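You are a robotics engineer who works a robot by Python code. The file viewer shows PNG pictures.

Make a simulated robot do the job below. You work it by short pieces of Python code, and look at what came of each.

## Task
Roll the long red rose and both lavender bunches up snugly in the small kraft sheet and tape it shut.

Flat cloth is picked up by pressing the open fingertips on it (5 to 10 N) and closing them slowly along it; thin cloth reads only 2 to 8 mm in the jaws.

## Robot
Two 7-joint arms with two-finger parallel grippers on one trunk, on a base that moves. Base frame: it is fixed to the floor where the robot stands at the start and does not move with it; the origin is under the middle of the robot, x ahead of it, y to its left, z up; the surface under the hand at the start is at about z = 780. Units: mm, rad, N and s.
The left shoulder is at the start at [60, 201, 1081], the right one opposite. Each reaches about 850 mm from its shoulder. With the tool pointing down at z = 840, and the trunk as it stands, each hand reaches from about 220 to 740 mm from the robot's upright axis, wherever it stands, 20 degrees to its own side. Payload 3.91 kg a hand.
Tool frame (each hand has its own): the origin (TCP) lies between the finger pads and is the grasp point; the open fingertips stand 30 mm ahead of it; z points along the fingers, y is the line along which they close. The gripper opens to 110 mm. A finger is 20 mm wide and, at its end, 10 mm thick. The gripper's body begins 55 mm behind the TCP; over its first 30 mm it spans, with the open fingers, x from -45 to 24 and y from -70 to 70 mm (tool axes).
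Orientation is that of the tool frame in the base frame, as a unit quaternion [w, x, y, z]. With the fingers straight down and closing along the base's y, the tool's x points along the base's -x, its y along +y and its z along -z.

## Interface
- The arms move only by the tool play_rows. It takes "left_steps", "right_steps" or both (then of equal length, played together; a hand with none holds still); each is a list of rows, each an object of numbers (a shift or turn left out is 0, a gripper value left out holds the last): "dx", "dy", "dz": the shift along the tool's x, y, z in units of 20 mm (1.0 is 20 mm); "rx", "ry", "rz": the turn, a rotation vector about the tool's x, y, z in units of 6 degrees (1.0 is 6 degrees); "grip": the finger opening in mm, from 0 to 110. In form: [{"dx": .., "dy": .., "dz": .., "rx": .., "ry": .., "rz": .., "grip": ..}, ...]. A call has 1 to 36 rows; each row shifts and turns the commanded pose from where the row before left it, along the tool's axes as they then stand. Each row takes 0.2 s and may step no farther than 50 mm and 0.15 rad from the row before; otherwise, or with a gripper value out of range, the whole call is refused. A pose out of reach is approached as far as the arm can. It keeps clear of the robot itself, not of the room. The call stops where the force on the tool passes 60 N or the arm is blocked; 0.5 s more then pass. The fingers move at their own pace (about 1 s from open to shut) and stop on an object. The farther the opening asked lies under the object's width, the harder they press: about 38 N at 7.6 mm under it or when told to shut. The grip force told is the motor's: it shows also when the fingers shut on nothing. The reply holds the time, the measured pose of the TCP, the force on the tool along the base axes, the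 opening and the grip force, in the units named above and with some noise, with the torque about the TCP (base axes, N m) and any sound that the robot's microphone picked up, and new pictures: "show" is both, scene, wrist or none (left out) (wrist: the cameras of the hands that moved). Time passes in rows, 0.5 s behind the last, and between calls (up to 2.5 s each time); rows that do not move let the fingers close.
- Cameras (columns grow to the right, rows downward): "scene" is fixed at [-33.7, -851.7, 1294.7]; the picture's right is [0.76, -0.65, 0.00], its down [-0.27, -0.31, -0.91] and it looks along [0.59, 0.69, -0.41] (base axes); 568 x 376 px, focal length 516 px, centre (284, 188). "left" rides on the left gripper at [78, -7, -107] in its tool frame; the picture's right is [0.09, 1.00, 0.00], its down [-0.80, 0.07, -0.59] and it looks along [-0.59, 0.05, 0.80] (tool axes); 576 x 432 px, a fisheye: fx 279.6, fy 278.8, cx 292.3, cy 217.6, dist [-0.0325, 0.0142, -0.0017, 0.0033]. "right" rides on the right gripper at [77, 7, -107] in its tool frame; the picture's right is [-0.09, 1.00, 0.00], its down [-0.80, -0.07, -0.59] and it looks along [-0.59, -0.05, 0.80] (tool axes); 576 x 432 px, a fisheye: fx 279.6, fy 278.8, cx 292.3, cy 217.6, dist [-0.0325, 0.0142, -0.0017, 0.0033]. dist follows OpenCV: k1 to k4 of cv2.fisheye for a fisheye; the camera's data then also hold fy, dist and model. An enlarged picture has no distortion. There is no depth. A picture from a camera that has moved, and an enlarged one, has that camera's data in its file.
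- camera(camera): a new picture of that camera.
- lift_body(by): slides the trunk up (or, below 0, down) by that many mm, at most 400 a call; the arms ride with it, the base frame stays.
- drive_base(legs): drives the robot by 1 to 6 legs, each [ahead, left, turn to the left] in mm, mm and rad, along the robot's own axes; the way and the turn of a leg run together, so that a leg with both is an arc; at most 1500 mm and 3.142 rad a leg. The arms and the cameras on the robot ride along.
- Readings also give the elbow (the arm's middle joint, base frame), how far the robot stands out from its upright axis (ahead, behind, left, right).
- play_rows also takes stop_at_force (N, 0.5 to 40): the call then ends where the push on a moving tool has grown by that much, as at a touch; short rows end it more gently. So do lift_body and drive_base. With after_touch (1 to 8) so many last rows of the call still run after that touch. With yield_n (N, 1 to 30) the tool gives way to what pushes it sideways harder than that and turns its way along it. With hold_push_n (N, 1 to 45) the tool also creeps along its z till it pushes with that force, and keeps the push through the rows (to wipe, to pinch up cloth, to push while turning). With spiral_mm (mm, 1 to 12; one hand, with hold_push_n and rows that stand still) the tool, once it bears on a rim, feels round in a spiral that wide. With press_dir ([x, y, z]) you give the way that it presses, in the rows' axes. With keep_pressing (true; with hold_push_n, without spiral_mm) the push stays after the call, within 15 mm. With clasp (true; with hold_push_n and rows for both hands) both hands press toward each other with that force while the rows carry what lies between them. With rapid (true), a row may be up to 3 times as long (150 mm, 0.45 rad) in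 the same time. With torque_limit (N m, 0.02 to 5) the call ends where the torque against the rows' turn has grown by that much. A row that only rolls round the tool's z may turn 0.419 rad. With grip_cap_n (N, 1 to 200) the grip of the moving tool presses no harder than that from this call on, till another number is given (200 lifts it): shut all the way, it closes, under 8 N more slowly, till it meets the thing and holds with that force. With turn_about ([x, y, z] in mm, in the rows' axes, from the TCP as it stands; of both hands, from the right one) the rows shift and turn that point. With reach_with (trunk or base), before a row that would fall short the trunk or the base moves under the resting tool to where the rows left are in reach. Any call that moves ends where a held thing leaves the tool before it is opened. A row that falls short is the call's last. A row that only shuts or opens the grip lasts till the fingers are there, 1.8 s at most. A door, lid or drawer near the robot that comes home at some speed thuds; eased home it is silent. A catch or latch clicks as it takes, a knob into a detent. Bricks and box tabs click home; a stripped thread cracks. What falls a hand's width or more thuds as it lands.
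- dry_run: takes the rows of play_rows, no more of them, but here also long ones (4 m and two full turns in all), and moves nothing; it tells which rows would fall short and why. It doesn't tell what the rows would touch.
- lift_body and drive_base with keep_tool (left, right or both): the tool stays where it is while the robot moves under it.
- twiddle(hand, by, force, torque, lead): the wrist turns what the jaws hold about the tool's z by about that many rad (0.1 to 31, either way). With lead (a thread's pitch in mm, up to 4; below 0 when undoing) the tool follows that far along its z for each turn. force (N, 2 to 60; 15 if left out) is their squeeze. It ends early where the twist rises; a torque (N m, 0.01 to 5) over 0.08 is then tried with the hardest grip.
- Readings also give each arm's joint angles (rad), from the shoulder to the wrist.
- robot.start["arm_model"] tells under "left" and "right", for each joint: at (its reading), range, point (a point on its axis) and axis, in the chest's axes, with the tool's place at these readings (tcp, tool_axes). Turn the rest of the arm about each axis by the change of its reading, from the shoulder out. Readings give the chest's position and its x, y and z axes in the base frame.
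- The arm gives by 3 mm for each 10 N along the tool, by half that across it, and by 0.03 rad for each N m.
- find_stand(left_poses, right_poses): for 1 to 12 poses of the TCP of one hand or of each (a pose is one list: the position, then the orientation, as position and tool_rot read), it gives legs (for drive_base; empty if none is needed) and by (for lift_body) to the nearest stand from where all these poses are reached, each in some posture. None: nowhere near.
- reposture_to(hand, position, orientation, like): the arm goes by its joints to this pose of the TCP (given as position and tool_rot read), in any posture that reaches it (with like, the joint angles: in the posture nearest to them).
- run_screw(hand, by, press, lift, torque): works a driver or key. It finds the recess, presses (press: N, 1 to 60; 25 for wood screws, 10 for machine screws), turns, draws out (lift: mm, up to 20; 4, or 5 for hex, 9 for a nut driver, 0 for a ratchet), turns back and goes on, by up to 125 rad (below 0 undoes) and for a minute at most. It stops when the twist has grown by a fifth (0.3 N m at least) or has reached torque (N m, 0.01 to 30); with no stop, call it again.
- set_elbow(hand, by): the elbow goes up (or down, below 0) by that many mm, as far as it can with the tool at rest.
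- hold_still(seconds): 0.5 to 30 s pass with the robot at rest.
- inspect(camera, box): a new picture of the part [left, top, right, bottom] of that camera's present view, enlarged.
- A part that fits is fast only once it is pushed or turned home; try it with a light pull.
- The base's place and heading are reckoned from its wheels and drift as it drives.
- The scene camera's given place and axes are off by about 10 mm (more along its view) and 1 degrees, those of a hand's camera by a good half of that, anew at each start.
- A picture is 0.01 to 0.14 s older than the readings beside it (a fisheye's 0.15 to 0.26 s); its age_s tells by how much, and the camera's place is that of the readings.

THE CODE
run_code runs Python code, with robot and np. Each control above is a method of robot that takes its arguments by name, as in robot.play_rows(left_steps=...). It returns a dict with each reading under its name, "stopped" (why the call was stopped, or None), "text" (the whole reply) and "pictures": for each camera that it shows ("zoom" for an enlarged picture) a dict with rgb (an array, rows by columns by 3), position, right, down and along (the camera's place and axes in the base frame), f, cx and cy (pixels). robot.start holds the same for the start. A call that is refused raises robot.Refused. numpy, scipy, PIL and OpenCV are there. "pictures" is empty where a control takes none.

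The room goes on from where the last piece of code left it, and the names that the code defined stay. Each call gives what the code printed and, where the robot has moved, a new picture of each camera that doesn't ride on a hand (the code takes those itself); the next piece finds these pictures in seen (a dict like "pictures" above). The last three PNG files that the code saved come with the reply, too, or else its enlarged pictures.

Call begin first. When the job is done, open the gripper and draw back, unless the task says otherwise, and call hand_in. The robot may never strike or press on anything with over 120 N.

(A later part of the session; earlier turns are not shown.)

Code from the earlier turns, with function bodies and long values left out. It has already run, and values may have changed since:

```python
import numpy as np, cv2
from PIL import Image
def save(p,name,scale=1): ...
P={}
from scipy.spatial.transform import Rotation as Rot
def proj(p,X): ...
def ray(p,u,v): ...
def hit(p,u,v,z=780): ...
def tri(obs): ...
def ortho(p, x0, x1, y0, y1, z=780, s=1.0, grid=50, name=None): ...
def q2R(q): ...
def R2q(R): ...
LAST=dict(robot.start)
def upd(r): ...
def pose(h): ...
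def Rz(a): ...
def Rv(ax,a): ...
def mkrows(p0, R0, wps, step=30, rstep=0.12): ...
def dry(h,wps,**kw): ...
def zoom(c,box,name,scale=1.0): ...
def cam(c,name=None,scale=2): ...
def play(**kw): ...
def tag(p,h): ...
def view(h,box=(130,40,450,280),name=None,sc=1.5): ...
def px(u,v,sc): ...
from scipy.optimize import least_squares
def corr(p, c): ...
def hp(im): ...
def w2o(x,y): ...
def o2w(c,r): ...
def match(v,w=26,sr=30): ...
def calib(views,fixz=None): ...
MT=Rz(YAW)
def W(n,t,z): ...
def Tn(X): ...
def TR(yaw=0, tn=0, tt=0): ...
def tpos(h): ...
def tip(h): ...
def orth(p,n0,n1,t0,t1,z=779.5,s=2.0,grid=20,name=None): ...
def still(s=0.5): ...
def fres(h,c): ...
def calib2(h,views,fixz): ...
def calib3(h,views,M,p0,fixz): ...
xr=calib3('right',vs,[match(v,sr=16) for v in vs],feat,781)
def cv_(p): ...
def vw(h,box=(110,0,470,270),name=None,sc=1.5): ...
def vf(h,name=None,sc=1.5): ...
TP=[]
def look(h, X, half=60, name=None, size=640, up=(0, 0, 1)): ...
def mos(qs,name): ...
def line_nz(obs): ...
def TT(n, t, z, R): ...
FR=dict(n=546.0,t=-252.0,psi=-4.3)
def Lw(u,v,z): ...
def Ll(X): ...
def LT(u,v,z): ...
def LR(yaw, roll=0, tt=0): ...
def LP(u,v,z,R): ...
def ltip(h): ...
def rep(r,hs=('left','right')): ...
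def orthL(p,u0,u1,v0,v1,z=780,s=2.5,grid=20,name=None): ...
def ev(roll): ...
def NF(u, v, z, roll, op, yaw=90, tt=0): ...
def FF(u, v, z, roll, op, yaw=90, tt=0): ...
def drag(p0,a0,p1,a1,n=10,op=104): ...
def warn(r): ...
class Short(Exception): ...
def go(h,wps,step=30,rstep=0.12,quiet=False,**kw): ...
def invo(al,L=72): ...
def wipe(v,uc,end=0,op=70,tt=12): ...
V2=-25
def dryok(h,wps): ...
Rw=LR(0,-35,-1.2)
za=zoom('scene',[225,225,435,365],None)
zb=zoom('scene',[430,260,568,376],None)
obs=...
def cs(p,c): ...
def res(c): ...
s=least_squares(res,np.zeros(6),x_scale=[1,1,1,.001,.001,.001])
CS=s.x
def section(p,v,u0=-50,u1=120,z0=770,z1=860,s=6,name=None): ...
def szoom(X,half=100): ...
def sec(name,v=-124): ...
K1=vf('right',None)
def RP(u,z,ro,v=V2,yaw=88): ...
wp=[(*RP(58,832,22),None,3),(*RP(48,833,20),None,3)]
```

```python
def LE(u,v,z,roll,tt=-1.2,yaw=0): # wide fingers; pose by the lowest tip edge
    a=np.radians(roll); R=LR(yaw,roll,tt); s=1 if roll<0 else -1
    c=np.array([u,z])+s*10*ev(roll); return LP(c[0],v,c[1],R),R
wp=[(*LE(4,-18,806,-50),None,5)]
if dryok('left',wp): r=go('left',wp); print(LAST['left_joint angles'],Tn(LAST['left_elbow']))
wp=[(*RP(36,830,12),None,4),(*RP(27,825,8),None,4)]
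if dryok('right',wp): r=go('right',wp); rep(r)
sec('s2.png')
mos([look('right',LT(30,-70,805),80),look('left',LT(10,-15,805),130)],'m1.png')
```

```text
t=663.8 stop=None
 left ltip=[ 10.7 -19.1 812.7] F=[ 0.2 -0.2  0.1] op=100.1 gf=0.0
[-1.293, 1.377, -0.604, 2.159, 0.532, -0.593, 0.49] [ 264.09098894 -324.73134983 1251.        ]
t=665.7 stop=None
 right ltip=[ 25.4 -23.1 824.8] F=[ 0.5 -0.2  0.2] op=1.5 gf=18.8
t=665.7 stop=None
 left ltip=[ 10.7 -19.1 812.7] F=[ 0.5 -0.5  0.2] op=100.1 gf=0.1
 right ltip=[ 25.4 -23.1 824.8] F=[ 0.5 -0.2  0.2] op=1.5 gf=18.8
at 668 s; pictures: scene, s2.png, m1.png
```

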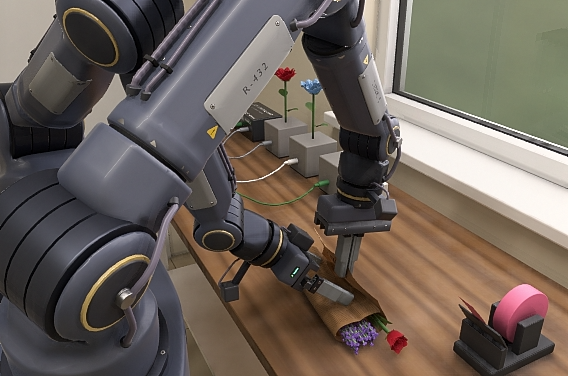

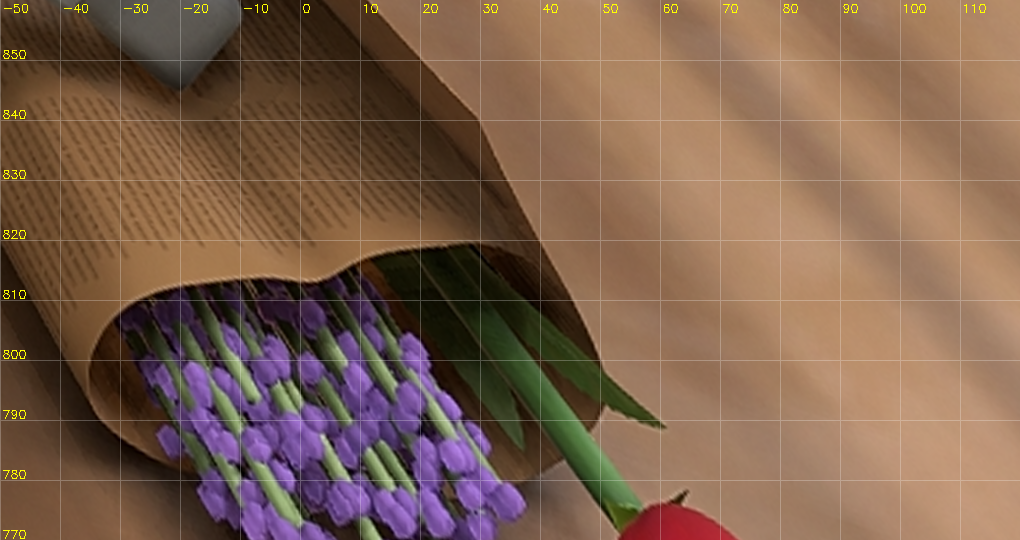

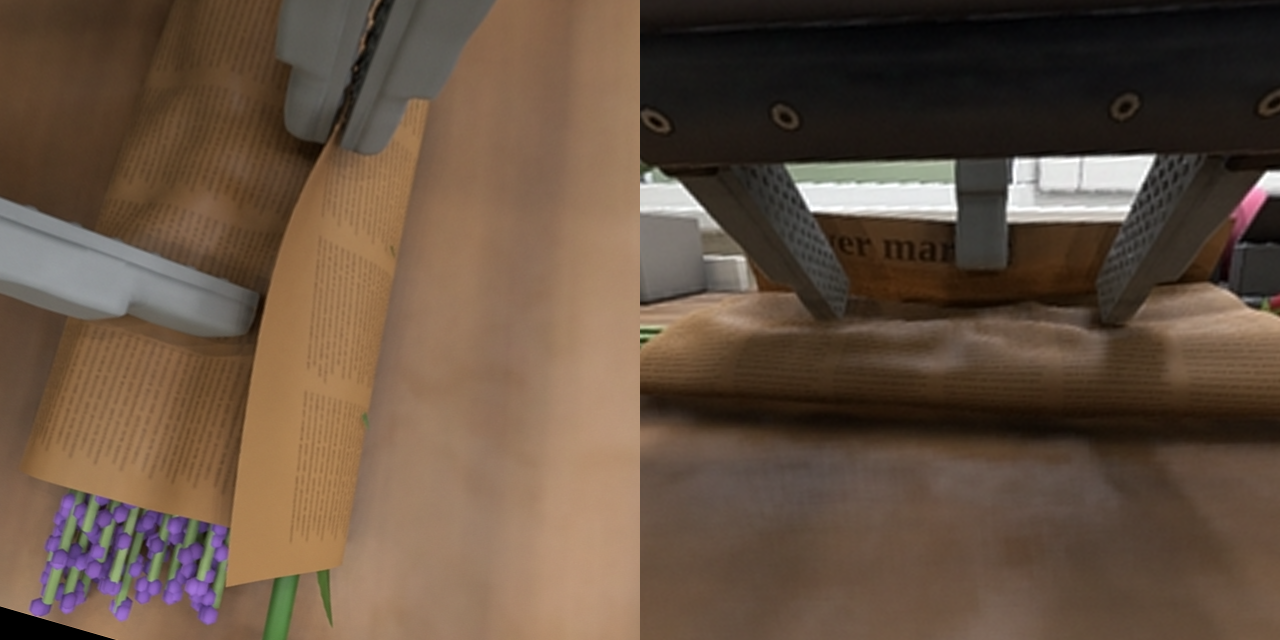

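```python
r=go('right',[(*RP(23,819,8),None,2)])
Rb=LR(0,-50,-1.2)
wp=[(LP(6,-18,822,Rb),Rb,None,2),(LP(-15,-18,834,Rb),Rb,None,2),(LP(-52,-18,830,Rb),Rb,None,3),(LP(-52,-18,800,Rb),Rb,None,3)]
if dryok('left',wp): r=go('left',wp); print(LAST['left_joint angles'],Tn(LAST['left_elbow']))
sec('s2.png')
mos([look('right',LT(10,-70,805),80),look('left',LT(0,-15,805),130)],'m1.png')
```

```text
t=668.2 stop=None
 right ltip=[ 24.4 -25.7 820. ] F=[ 0.3  0.1 -0.3] op=1.5 gf=19.0
left hand would fall short: row 10 (row 10: the arm would meet the robot's body; short by 4.0 mm and 0.0 rad; the last pose is in reach with the trunk moved by -50.0 mm; with reach_with the robot looks for a place from which the rows are in reach)
at 668 s; pictures: scene, s2.png, m1.png
```

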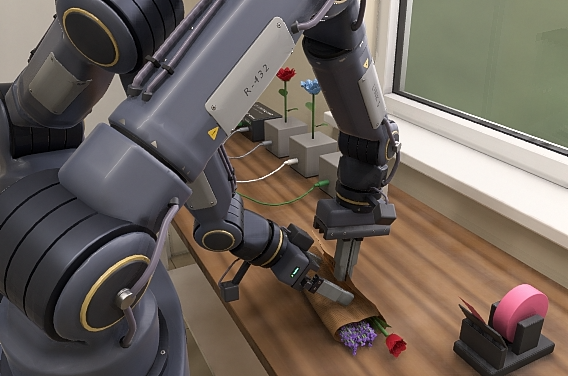

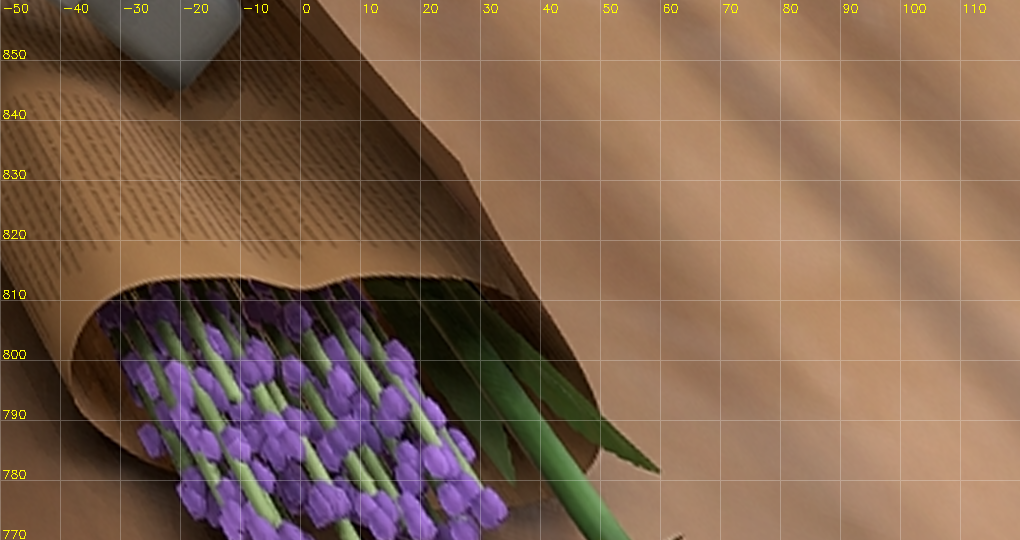

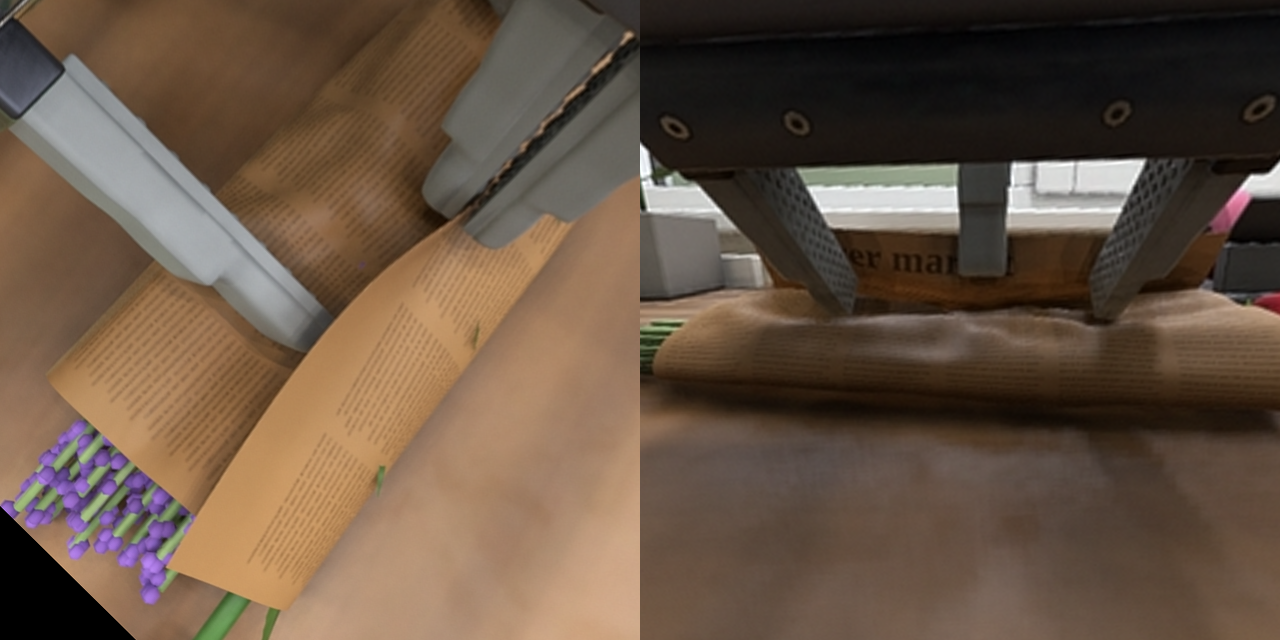

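```python
Rb=LR(0,-42,-1.2)
wp=[(LP(4,-18,822,LR(0,-48,-1.2)),LR(0,-48,-1.2),None,2),(LP(-18,-18,832,Rb),Rb,None,2),(LP(-50,-18,826,Rb),Rb,None,3),(LP(-50,-18,800,Rb),Rb,None,3)]
if dryok('left',wp): r=go('left',wp); print(LAST['left_joint angles'],Tn(LAST['left_elbow']))
sec('s2.png')
mos([look('right',LT(10,-70,805),80),look('left',LT(0,-15,805),130)],'m1.png')
```

```text
t=671.4 stop=None
 left ltip=[-49.6 -17.3 800.1] F=[ 1.1  0.3 -0.5] op=100.1 gf=0.1
[-1.332, 1.323, -0.52, 2.265, 0.517, -0.55, 0.529] [ 250.90483384 -315.91515373 1268.9       ]
at 671 s; pictures: scene, s2.png, m1.png
```

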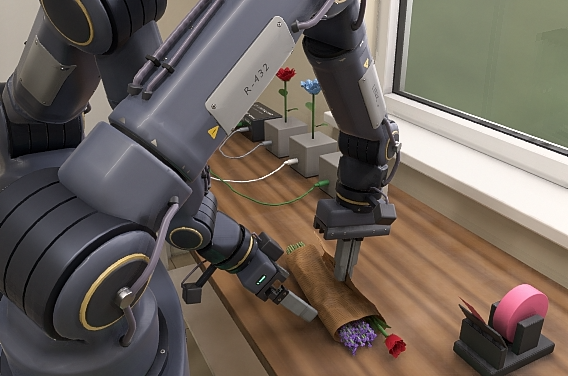

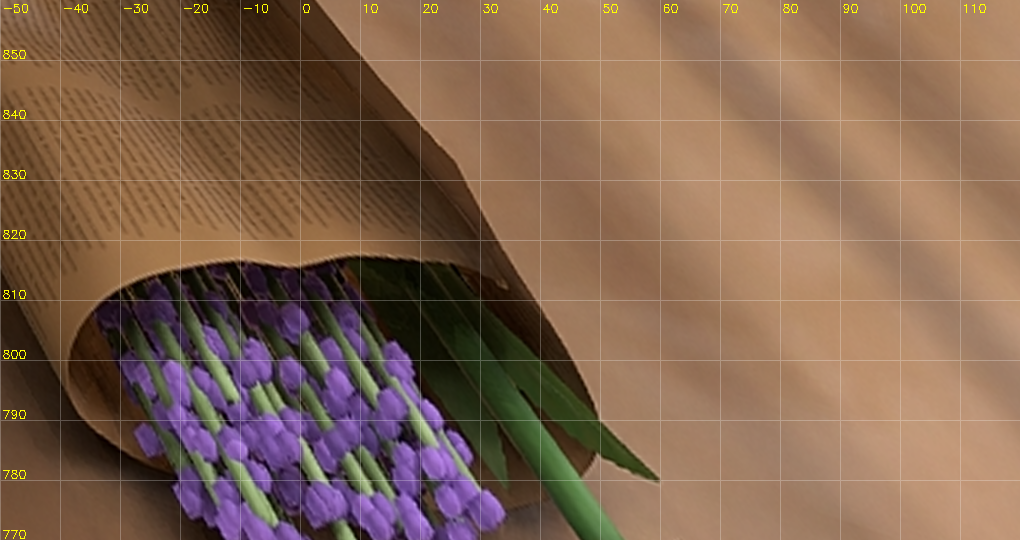

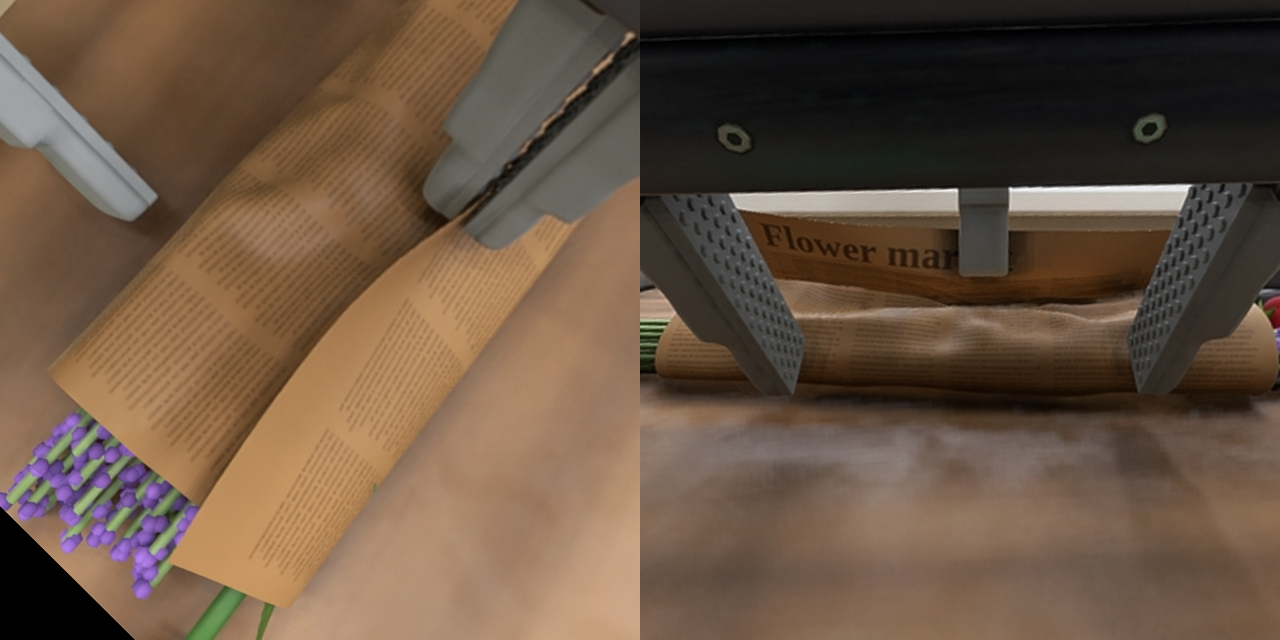

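```python
import inspect as _i
print(ltip('left'),ltip('right'))
```

```text
[-49.58905543 -17.27556889 800.058949  ] [ 24.63702225 -25.75953505 820.08921117]
at 671 s; pictures: none, as the robot has not moved
```

```python
sec('a.png')
a=look('left',LT(0,-15,810),130,size=640); b=look('right',LT(0,-15,810),130,size=640); mos([a,b],'b.png')
c=look('scene',LT(0,-15,830),200,name='c.png',size=900)
```

```text
at 671 s; pictures: a.png, b.png, c.png
```

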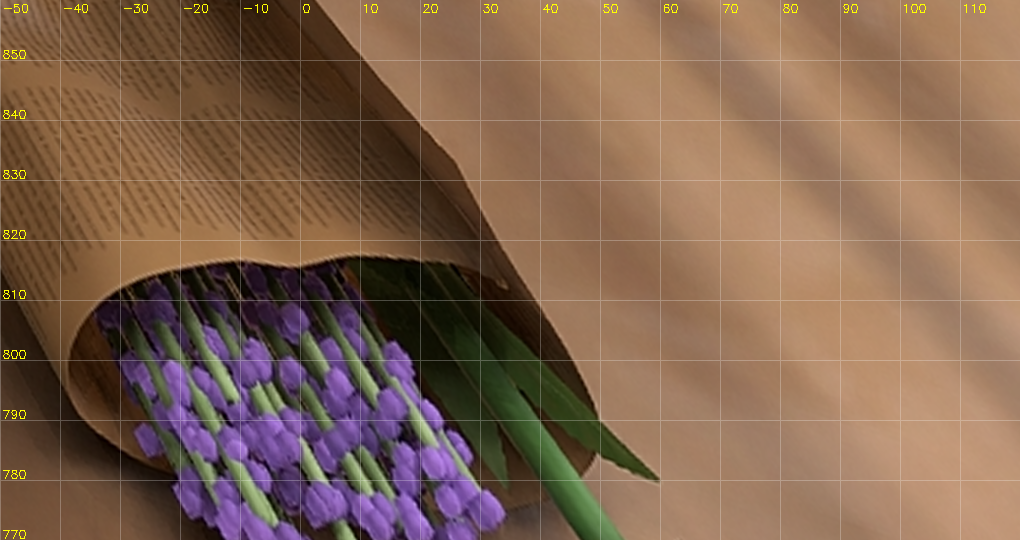

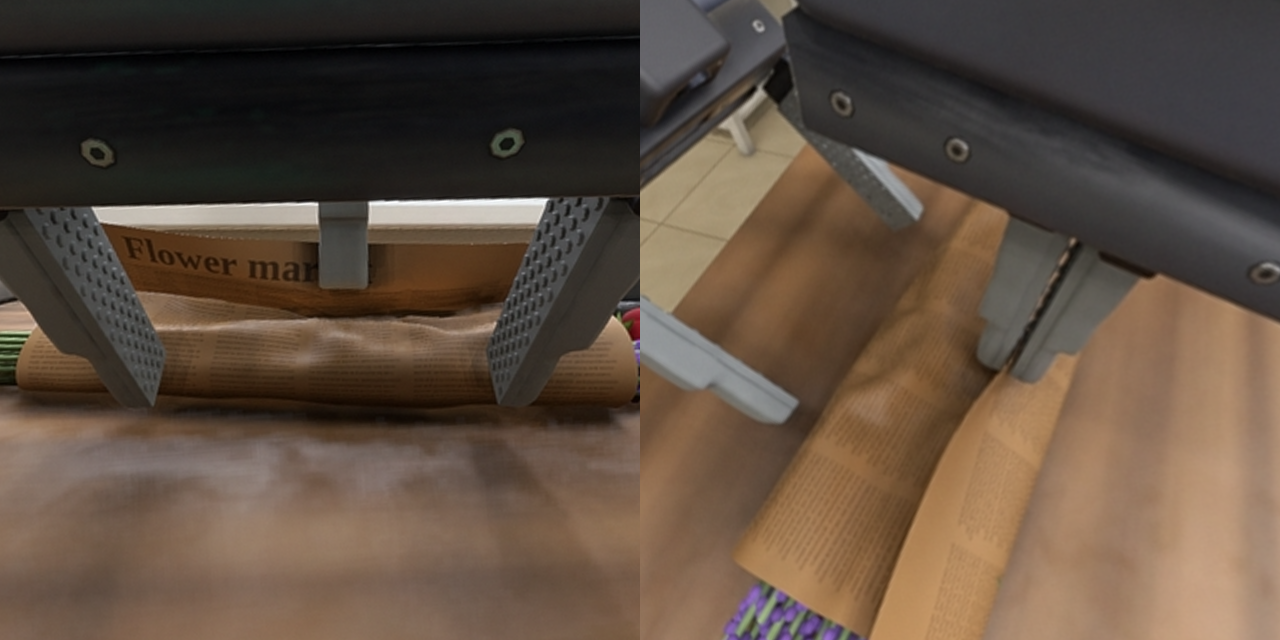

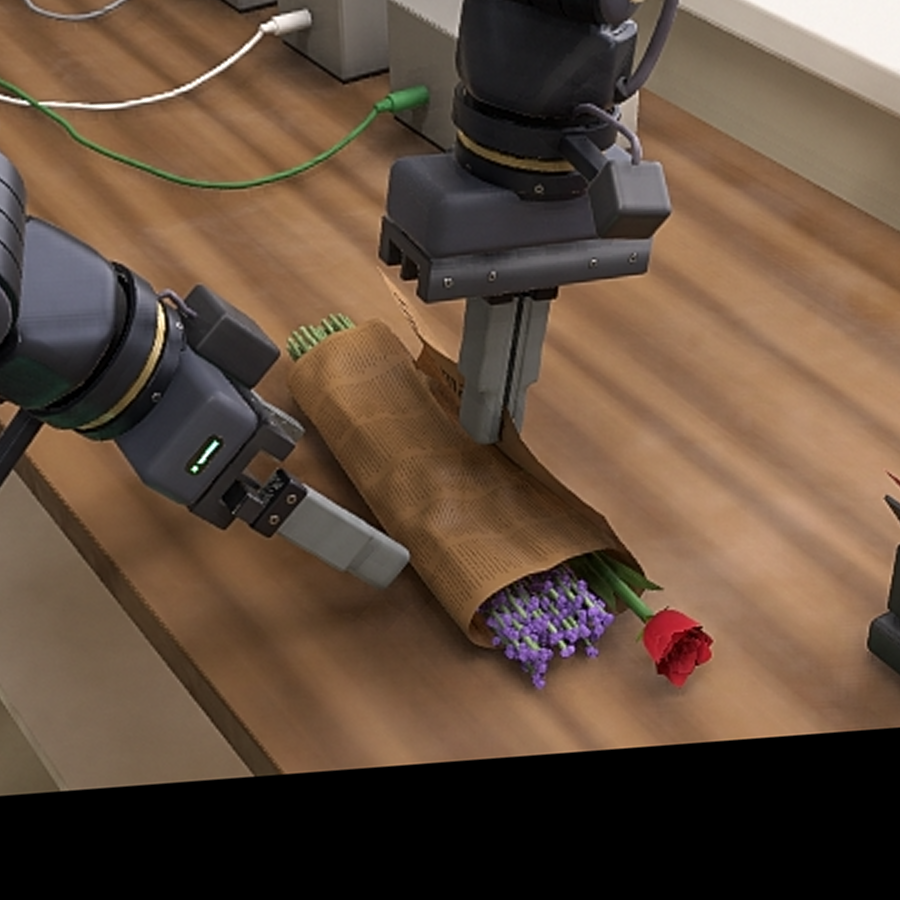

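```python
for h in ('left','right'):
    p,R=pose(h); cp=p+R@np.array([77,0,-107.])
    print(h,'cam',Ll(cp).round(0),'px',proj(c,cp).round(0),'opp',proj(c,p+R@np.array([-77,0,-107.])).round(0))
    print([ (j['range']) for j in robot.start['arm_model'][h]['joints']] if 'joints' in robot.start['arm_model'][h] else robot.start['arm_model'][h])
print({k:v for k,v in LAST.items() if k not in('pictures','text','arm_model')})
```

```text
left cam [-199.  -14.  850.] px [  7. 541.] opp [257. 246.]
{'at': [-0.78226, 0.4407, -0.09547, 1.6331, -0.2351, 1.30446, 0.78016], 'range': [[-2.25147, 2.25147], [-1.46608, 2.05949], [-2.56563, 2.56563], [0.03491, 2.6529], [-2.86234, 2.86234], [-2.00713, 2.00713], [-3.00197, 3.00197]], 'point': [[59.0, 147.0, -151.0], [58.9, 202.3, 0.1], [89.4, 205.2, 96.8], [160.8, 211.9, 322.2], [229.3, 144.2, 296.1], [374.8, 0.1, 240.5], [374.9, 0.1, 170.5]], 'axis': [[-0.001, 0.3437, 0.9391], [0.7051, 0.6661, -0.243], [-0.3016, -0.0285, -0.953], [0.6407, 0.7342, -0.2247], [-0.686, 0.6788, 0.2621], [0.7034, 0.7108, 0.0001], [-0.001, 0.0008, 1.0]], 'slides': [False, False, False, False, False, False, False], 'tcp': [375.0, 0.0, 35.5], 'tool_axes': [[-1.0, 0.0, -0.001], [0.0, 1.0, -0.0008], [0.001, -0.0008, -1.0]]}
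right cam [  41. -103.  956.] px [655. 263.] opp [470. 113.]
{'at': [0.58922, -0.1693, 0.05445, 1.79577, -0.2981, 1.34129, -0.49183], 'range': [[-2.25147, 2.25147], [-1.46608, 2.05949], [-2.56563, 2.56563], [0.03491, 2.6529], [-2.86234, 2.86234], [-2.00713, 2.00713], [-3.00197, 3.00197]], 'point': [[59.0, -145.4, -150.8], [58.9, -200.5, 0.5], [44.5, -225.8, 97.6], [11.2, -284.8, 324.3], [96.9, -330.7, 301.7], [279.1, -428.3, 253.8], [279.1, -428.3, 183.8]], 'axis': [[0.001, 0.3421, -0.9397], [0.5554, 0.7812, 0.285], [-0.1411, -0.2493, 0.9581], [0.51, 0.8112, 0.2861], [0.8587, -0.46, -0.2261], [0.4723, 0.8815, 0.0], [0.0012, -0.0006, -1.0]], 'slides': [False, False, False, False, False, False, False], 'tcp': [279.3, -428.4, 48.8], 'tool_axes': [[-1.0, 0.0001, -0.0012], [0.0001, 1.0, -0.0006], [0.0012, -0.0006, -1.0]]}
{'stopped': None, 'time_s': 671.4, 'left_position': [391.7, -371.2, 822.3], 'left_tool_rot': [0.353, 0.157, 0.92, -0.069], 'left_contact_force': [1.1, -0.1, -0.5], 'left_wrist_torque': [0.0, -0.01, 0.01], 'left_opening': 100.1, 'left_gripper_force': 0.1, 'left_joint angles': [-1.332, 1.323, -0.52, 2.265, 0.517, -0.55, 0.529], 'left_elbow': [165.1, -368.1, 1268.9], 'right_position': [482.1, -411.4, 849.8], 'right_tool_rot': [-0.041, -0.569, 0.819, 0.056], 'right_contact_force': [0.3, 0.2, 0.0], 'right_wrist_torque': [-0.01, 0.0, 0.01], 'right_opening': 1.5, 'right_gripper_force': 19.2, 'right_joint angles': [-0.478, 1.014, -0.197, 1.59, -0.138, 0.803, -0.981], 'right_elbow': [319.5, -480.2, 1294.0], 'trunk travel left (down, up)': [-524.0, 66.0], 'robot x, y, heading': [46.2, -268.2, -0.246], 'stands out': [540.0, 287.0, 290.0, 296.0], 'chest position': [50.0, -271.4, 1080.3], 'chest axes': [[0.9691, -0.2466, -0.0017], [0.2466, 0.9691, 0.0005], [0.0016, -0.0009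, 1.0]], "right joints allow a turn about the tool's z of": [0.524, -2.618], 'left_mean force': [0.26, 0.07, 0.7], 'right_mean force': [0.1, 0.03, 0.09], "left joints allow a turn about the tool's z of": [1.571, -4.538], 'stopped in row 14 (left hand)': "the force on the tool changed by as much as was asked; the commanded pose now lies on the row's line, as far along as the tool got", 'stopped in row 7 (right hand)': "the force on the tool changed by as much as was asked; the commanded pose now lies on the row's line, as far along as the tool got", 'stopped in row 6 (right hand)': "the force on the tool changed by as much as was asked; the commanded pose now lies on the row's line, as far along as the tool got", 'stopped in row 4 (left hand)': 'the held thing left the tool; the commanded pose is now the measured one', 'stopped in row 9 (right hand)': "the force on the tool changed by as much as was asked; the commanded pose now lies on the row's line, as far along as the tool got", 'stopped in row 11 (right hand)': "the force on the tool changed by as much as was asked; the commanded pose now lies on the row's line, as far along as the tool got", 'stopped in row 4 (right hand)': "the force on the tool changed by as much as was asked; the commanded pose now lies on the row's line, as far along as the tool got", 'stopped in row 5 (right hand)': "the force on the tool changed by as much as was asked; the commanded pose now lies on the row's line, as far along as the tool got", 'right hand out of reach, approached as far as the arm can': 'row 4 (row 4: joint 6 at its end (1 is at the shoulder); short by 6.0 mm and 0.052 rad)'}
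at 671 s; pictures: none, as the robot has not moved
```

```python
def both(wl,wr,n=None,step=4,quiet=False,**kw):
    # wl,wr: (p,R,grip)
    pl,Rl=pose('left'); pr,Rr=pose('right')
    if n is None:
        n=int(max(2,np.ceil(max(np.linalg.norm(wl[0]-pl),np.linalg.norm(wr[0]-pr))/step)))
    L=mkrows(pl,Rl,[(wl[0],wl[1],wl[2],n)]); Rr_=mkrows(pr,Rr,[(wr[0],wr[1],wr[2],n)])
    assert len(L)==len(Rr_),(len(L),len(Rr_))
    r=play(left_steps=L,right_steps=Rr_,**kw)
    if not quiet: rep(r)
    return r
RL0=LR(0,-42,-1.2)
r=both((LP(-38,-17.3,802,RL0),RL0,None),(*RP(15,817,8),None),step=2.5)
rep(still(0.5))
sec('a.png')
a=look('left',LT(0,-15,810),130,size=640); b=look('right',LT(0,-15,810),130,size=640); mos([a,b],'b.png')
```

```text
t=673.2 stop=None
 left ltip=[-39.  -18.  803.5] F=[ 0.9 -0.1  0.6] op=100.1 gf=0.0
 right ltip=[ 15.  -24.4 816.4] F=[ 0.7  0.3 -0.8] op=1.5 gf=19.1
t=673.7 stop=None
 left ltip=[-39.2 -17.8 803.1] F=[-0.3 -0.2 -0. ] op=100.1 gf=0.0
 right ltip=[ 15.1 -24.4 816.4] F=[0.3 0.2 0.4] op=1.5 gf=19.1
at 674 s; pictures: scene, a.png, b.png
```

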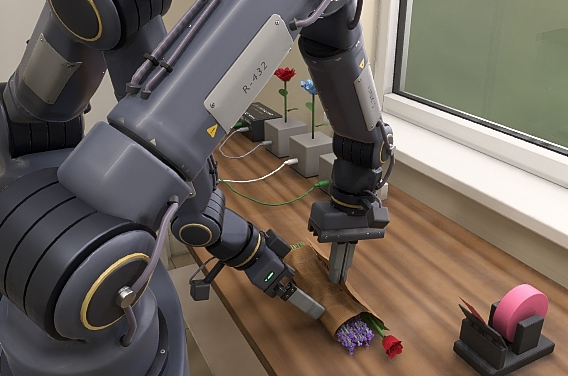

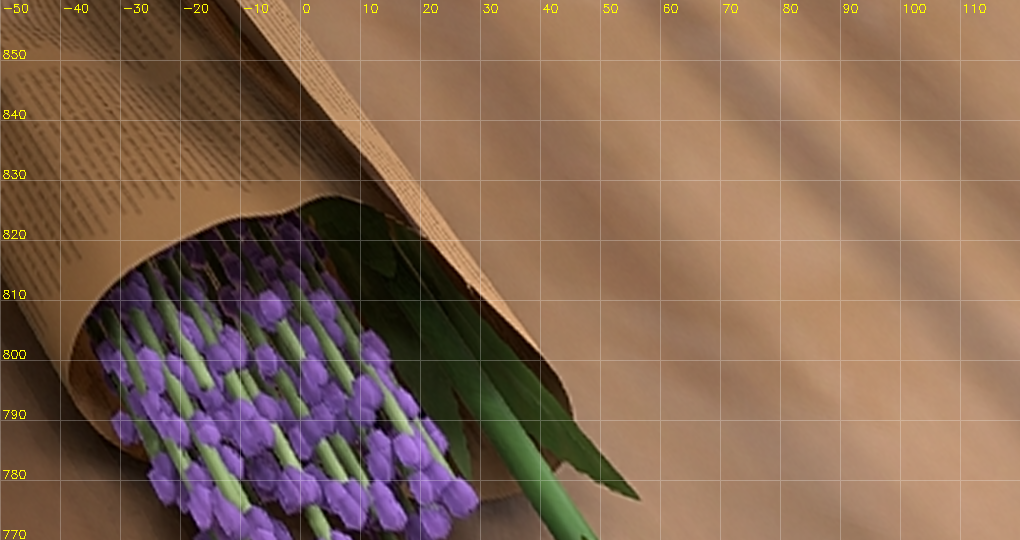

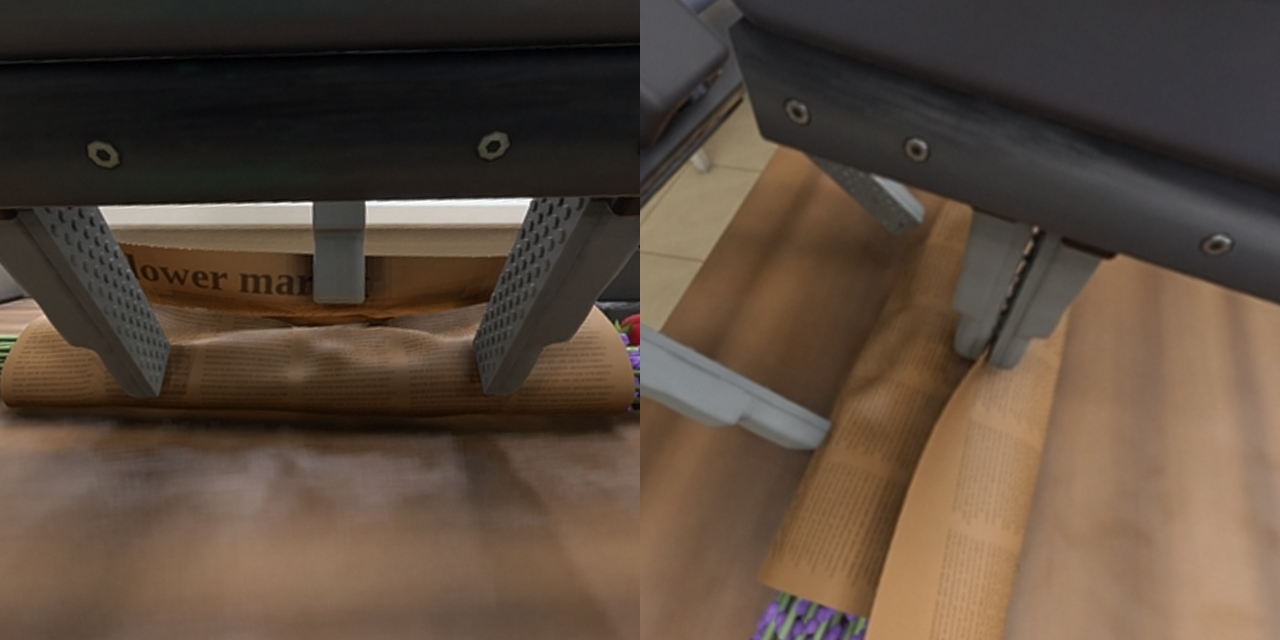

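```python
def views():
    sec('a.png')
    a=look('left',LT(0,-15,810),130,size=640); b=look('right',LT(0,-15,810),130,size=640); mos([a,b],'b.png')
r=both((LP(-36,-17.3,804,RL0),RL0,None),(*RP(21,823,8),None),step=2.5)
r=both((LP(-26,-17.3,806,RL0),RL0,None),(*RP(21,823,8),None),step=2.5)
rep(still(0.5))
views()
```

```text
t=675.4 stop=None
 left ltip=[-36.  -16.5 803.8] F=[-0.4 -0.1  0.2] op=100.1 gf=0.2
 right ltip=[ 20.5 -25.3 823.5] F=[-0.2  0.3 -0.2] op=1.5 gf=19.0
t=676.7 stop=None
 left ltip=[-25.9 -17.4 804.8] F=[-0.7  0.1 -0.2] op=100.1 gf=0.0
 right ltip=[ 21.5 -24.7 821.5] F=[-0.8 -0.4  0. ] op=1.5 gf=19.2
t=677.2 stop=None
 left ltip=[-25.9 -17.4 804.8] F=[-0.5  0.3  0.3] op=100.1 gf=0.0
 right ltip=[ 21.5 -24.6 821.6] F=[ 0.3 -0.7  0.3] op=1.5 gf=19.0
at 677 s; pictures: scene, a.png, b.png
```

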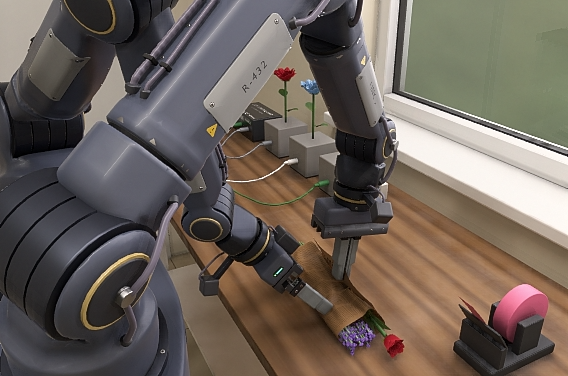

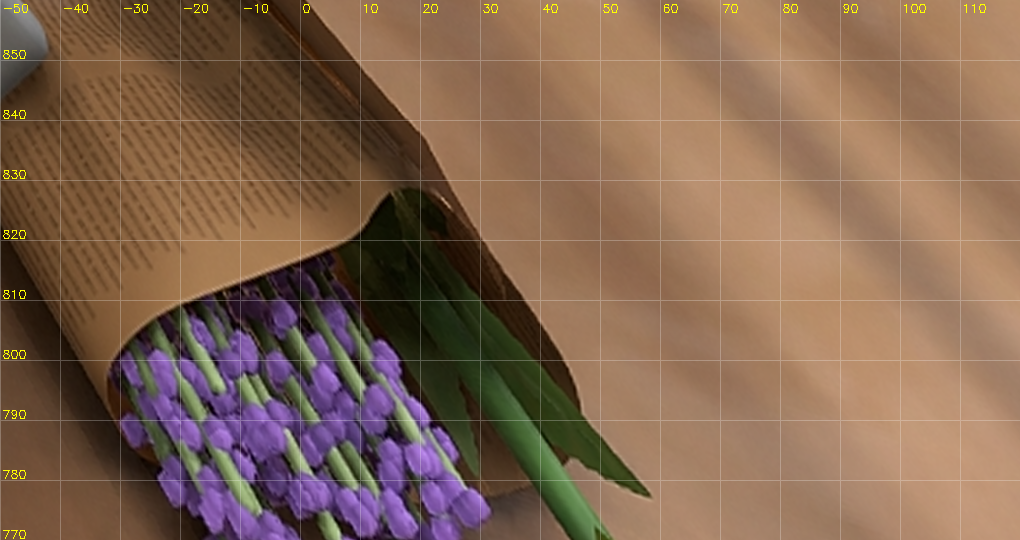

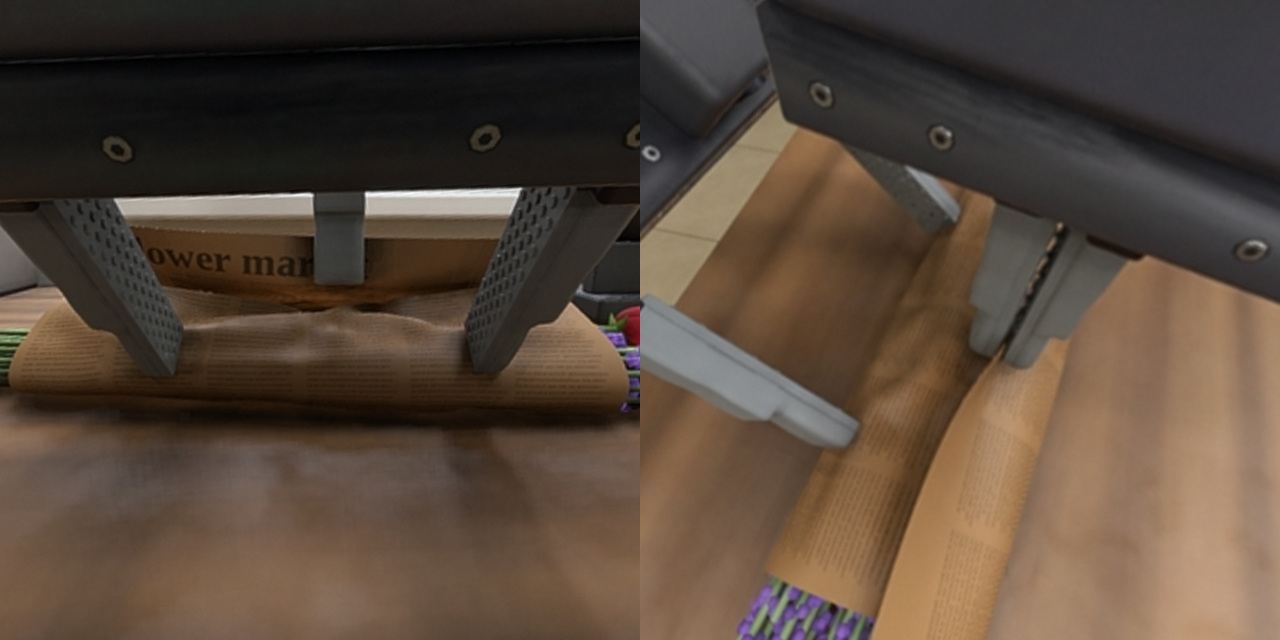

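```python
a=look('scene',LT(15,-110,815),50,size=700); b=look('right',LT(15,-90,815),60,size=700); mos([a,b],'a.png')
a=look('left',LT(15,50,818),60,size=700); b=look('left',LT(15,-60,818),60,size=700); mos([a,b],'b.png')
c=look('scene',LT(0,-15,815),130,name='c.png',size=900)
```

```text
at 677 s; pictures: a.png, b.png, c.png
```

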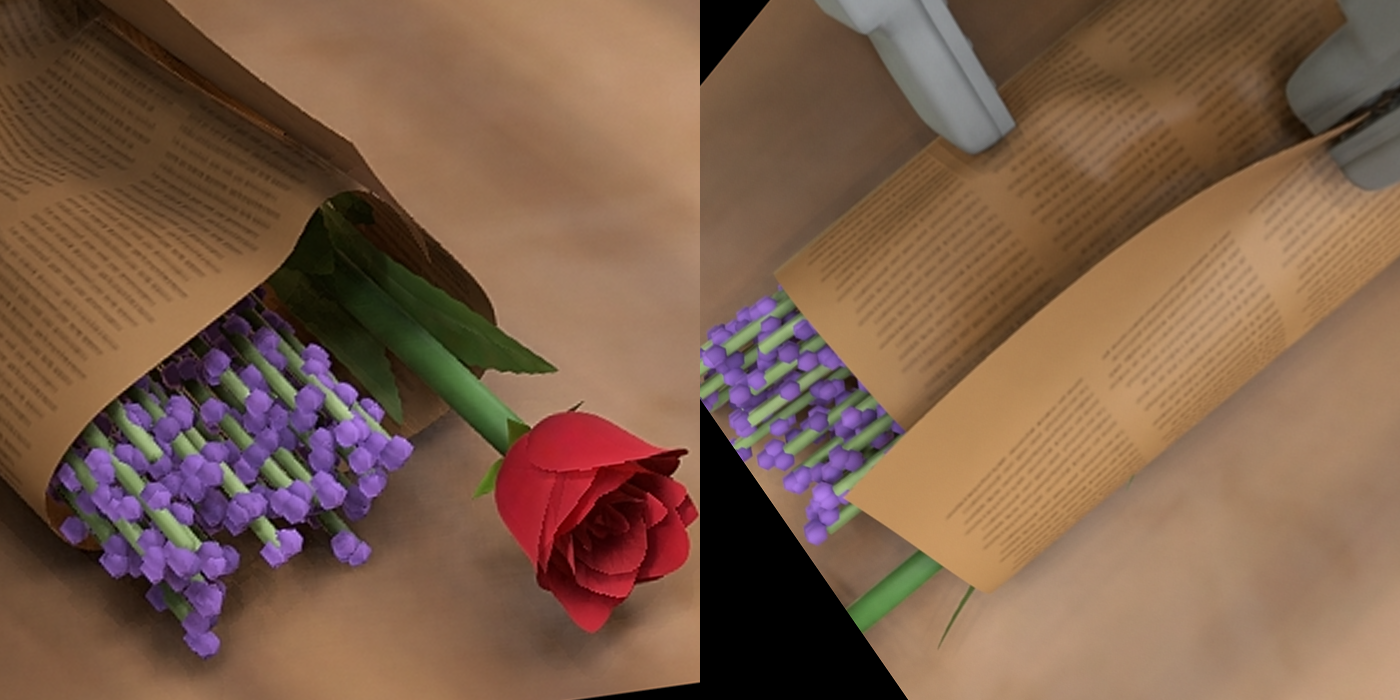

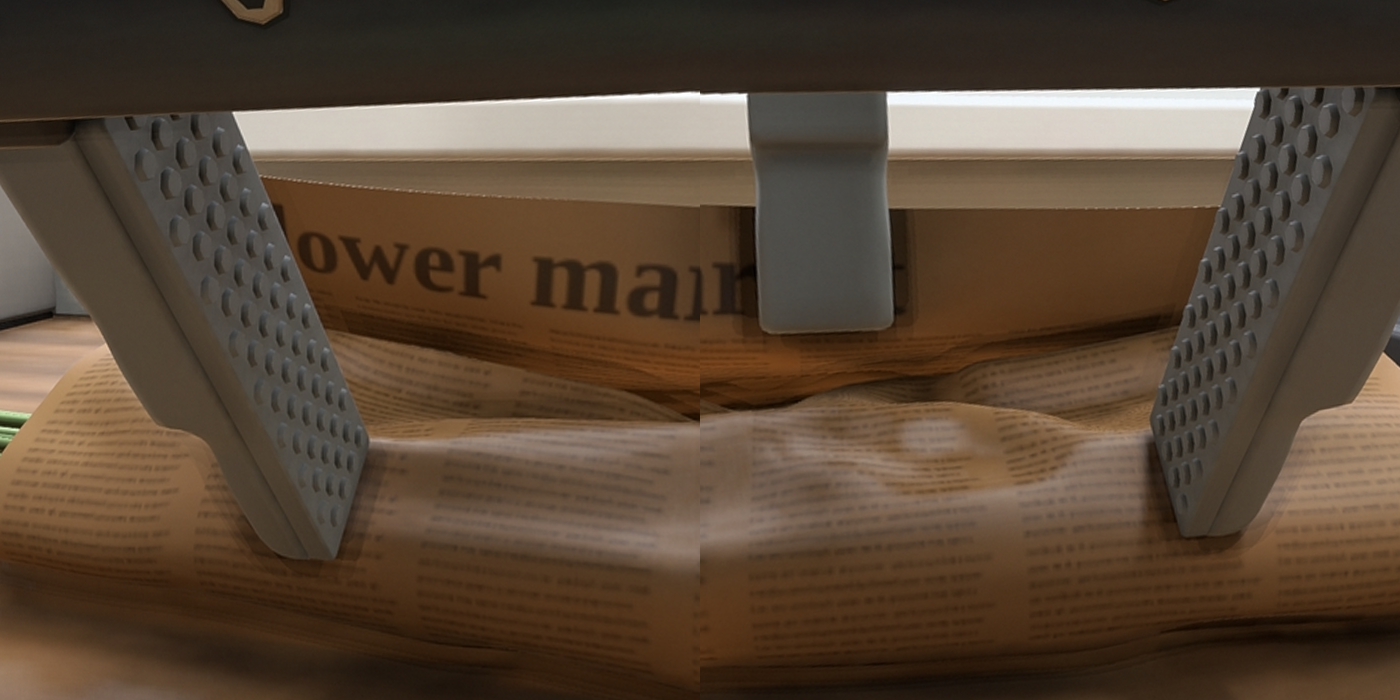

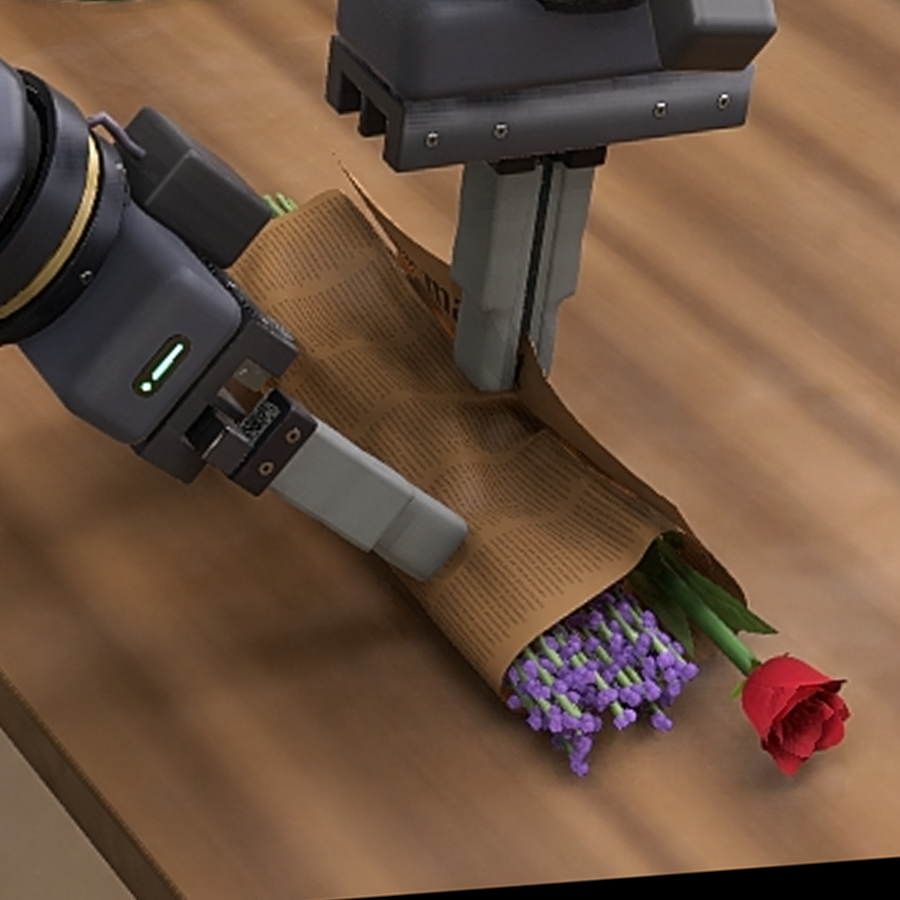

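```python
r=both((LP(-19,-17.3,809.5,RL0),RL0,None),(*RP(23,823,10),None),step=2.5)
r=both((LP(-10,-17.3,813,RL0),RL0,None),(*RP(28,825,13),None),step=2.5)
rep(still(0.5))
views()
c=look('scene',LT(0,-15,815),130,name='c.png',size=900)
```

```text
t=678.4 stop=None
 left ltip=[-18.8 -17.2 809.2] F=[-1.2  0.7 -0.2] op=100.1 gf=0.1
 right ltip=[ 22.6 -24.9 823.5] F=[ 0.9 -0.1 -0.2] op=1.5 gf=19.0
t=679.5 stop=None
 left ltip=[ -9.3 -17.2 814.2] F=[-0.3 -0.2  0. ] op=100.1 gf=0.2
 right ltip=[ 27.4 -26.  825.6] F=[-0.3  0.1 -0.6] op=1.5 gf=18.9
t=680.0 stop=None
 left ltip=[ -9.5 -17.3 814.3] F=[-0.7 -0.   0.3] op=100.1 gf=0.0
 right ltip=[ 27.2 -26.1 825.6] F=[0.4 0.  0.1] op=1.5 gf=19.1
at 680 s; pictures: scene, a.png, b.png, c.png
```

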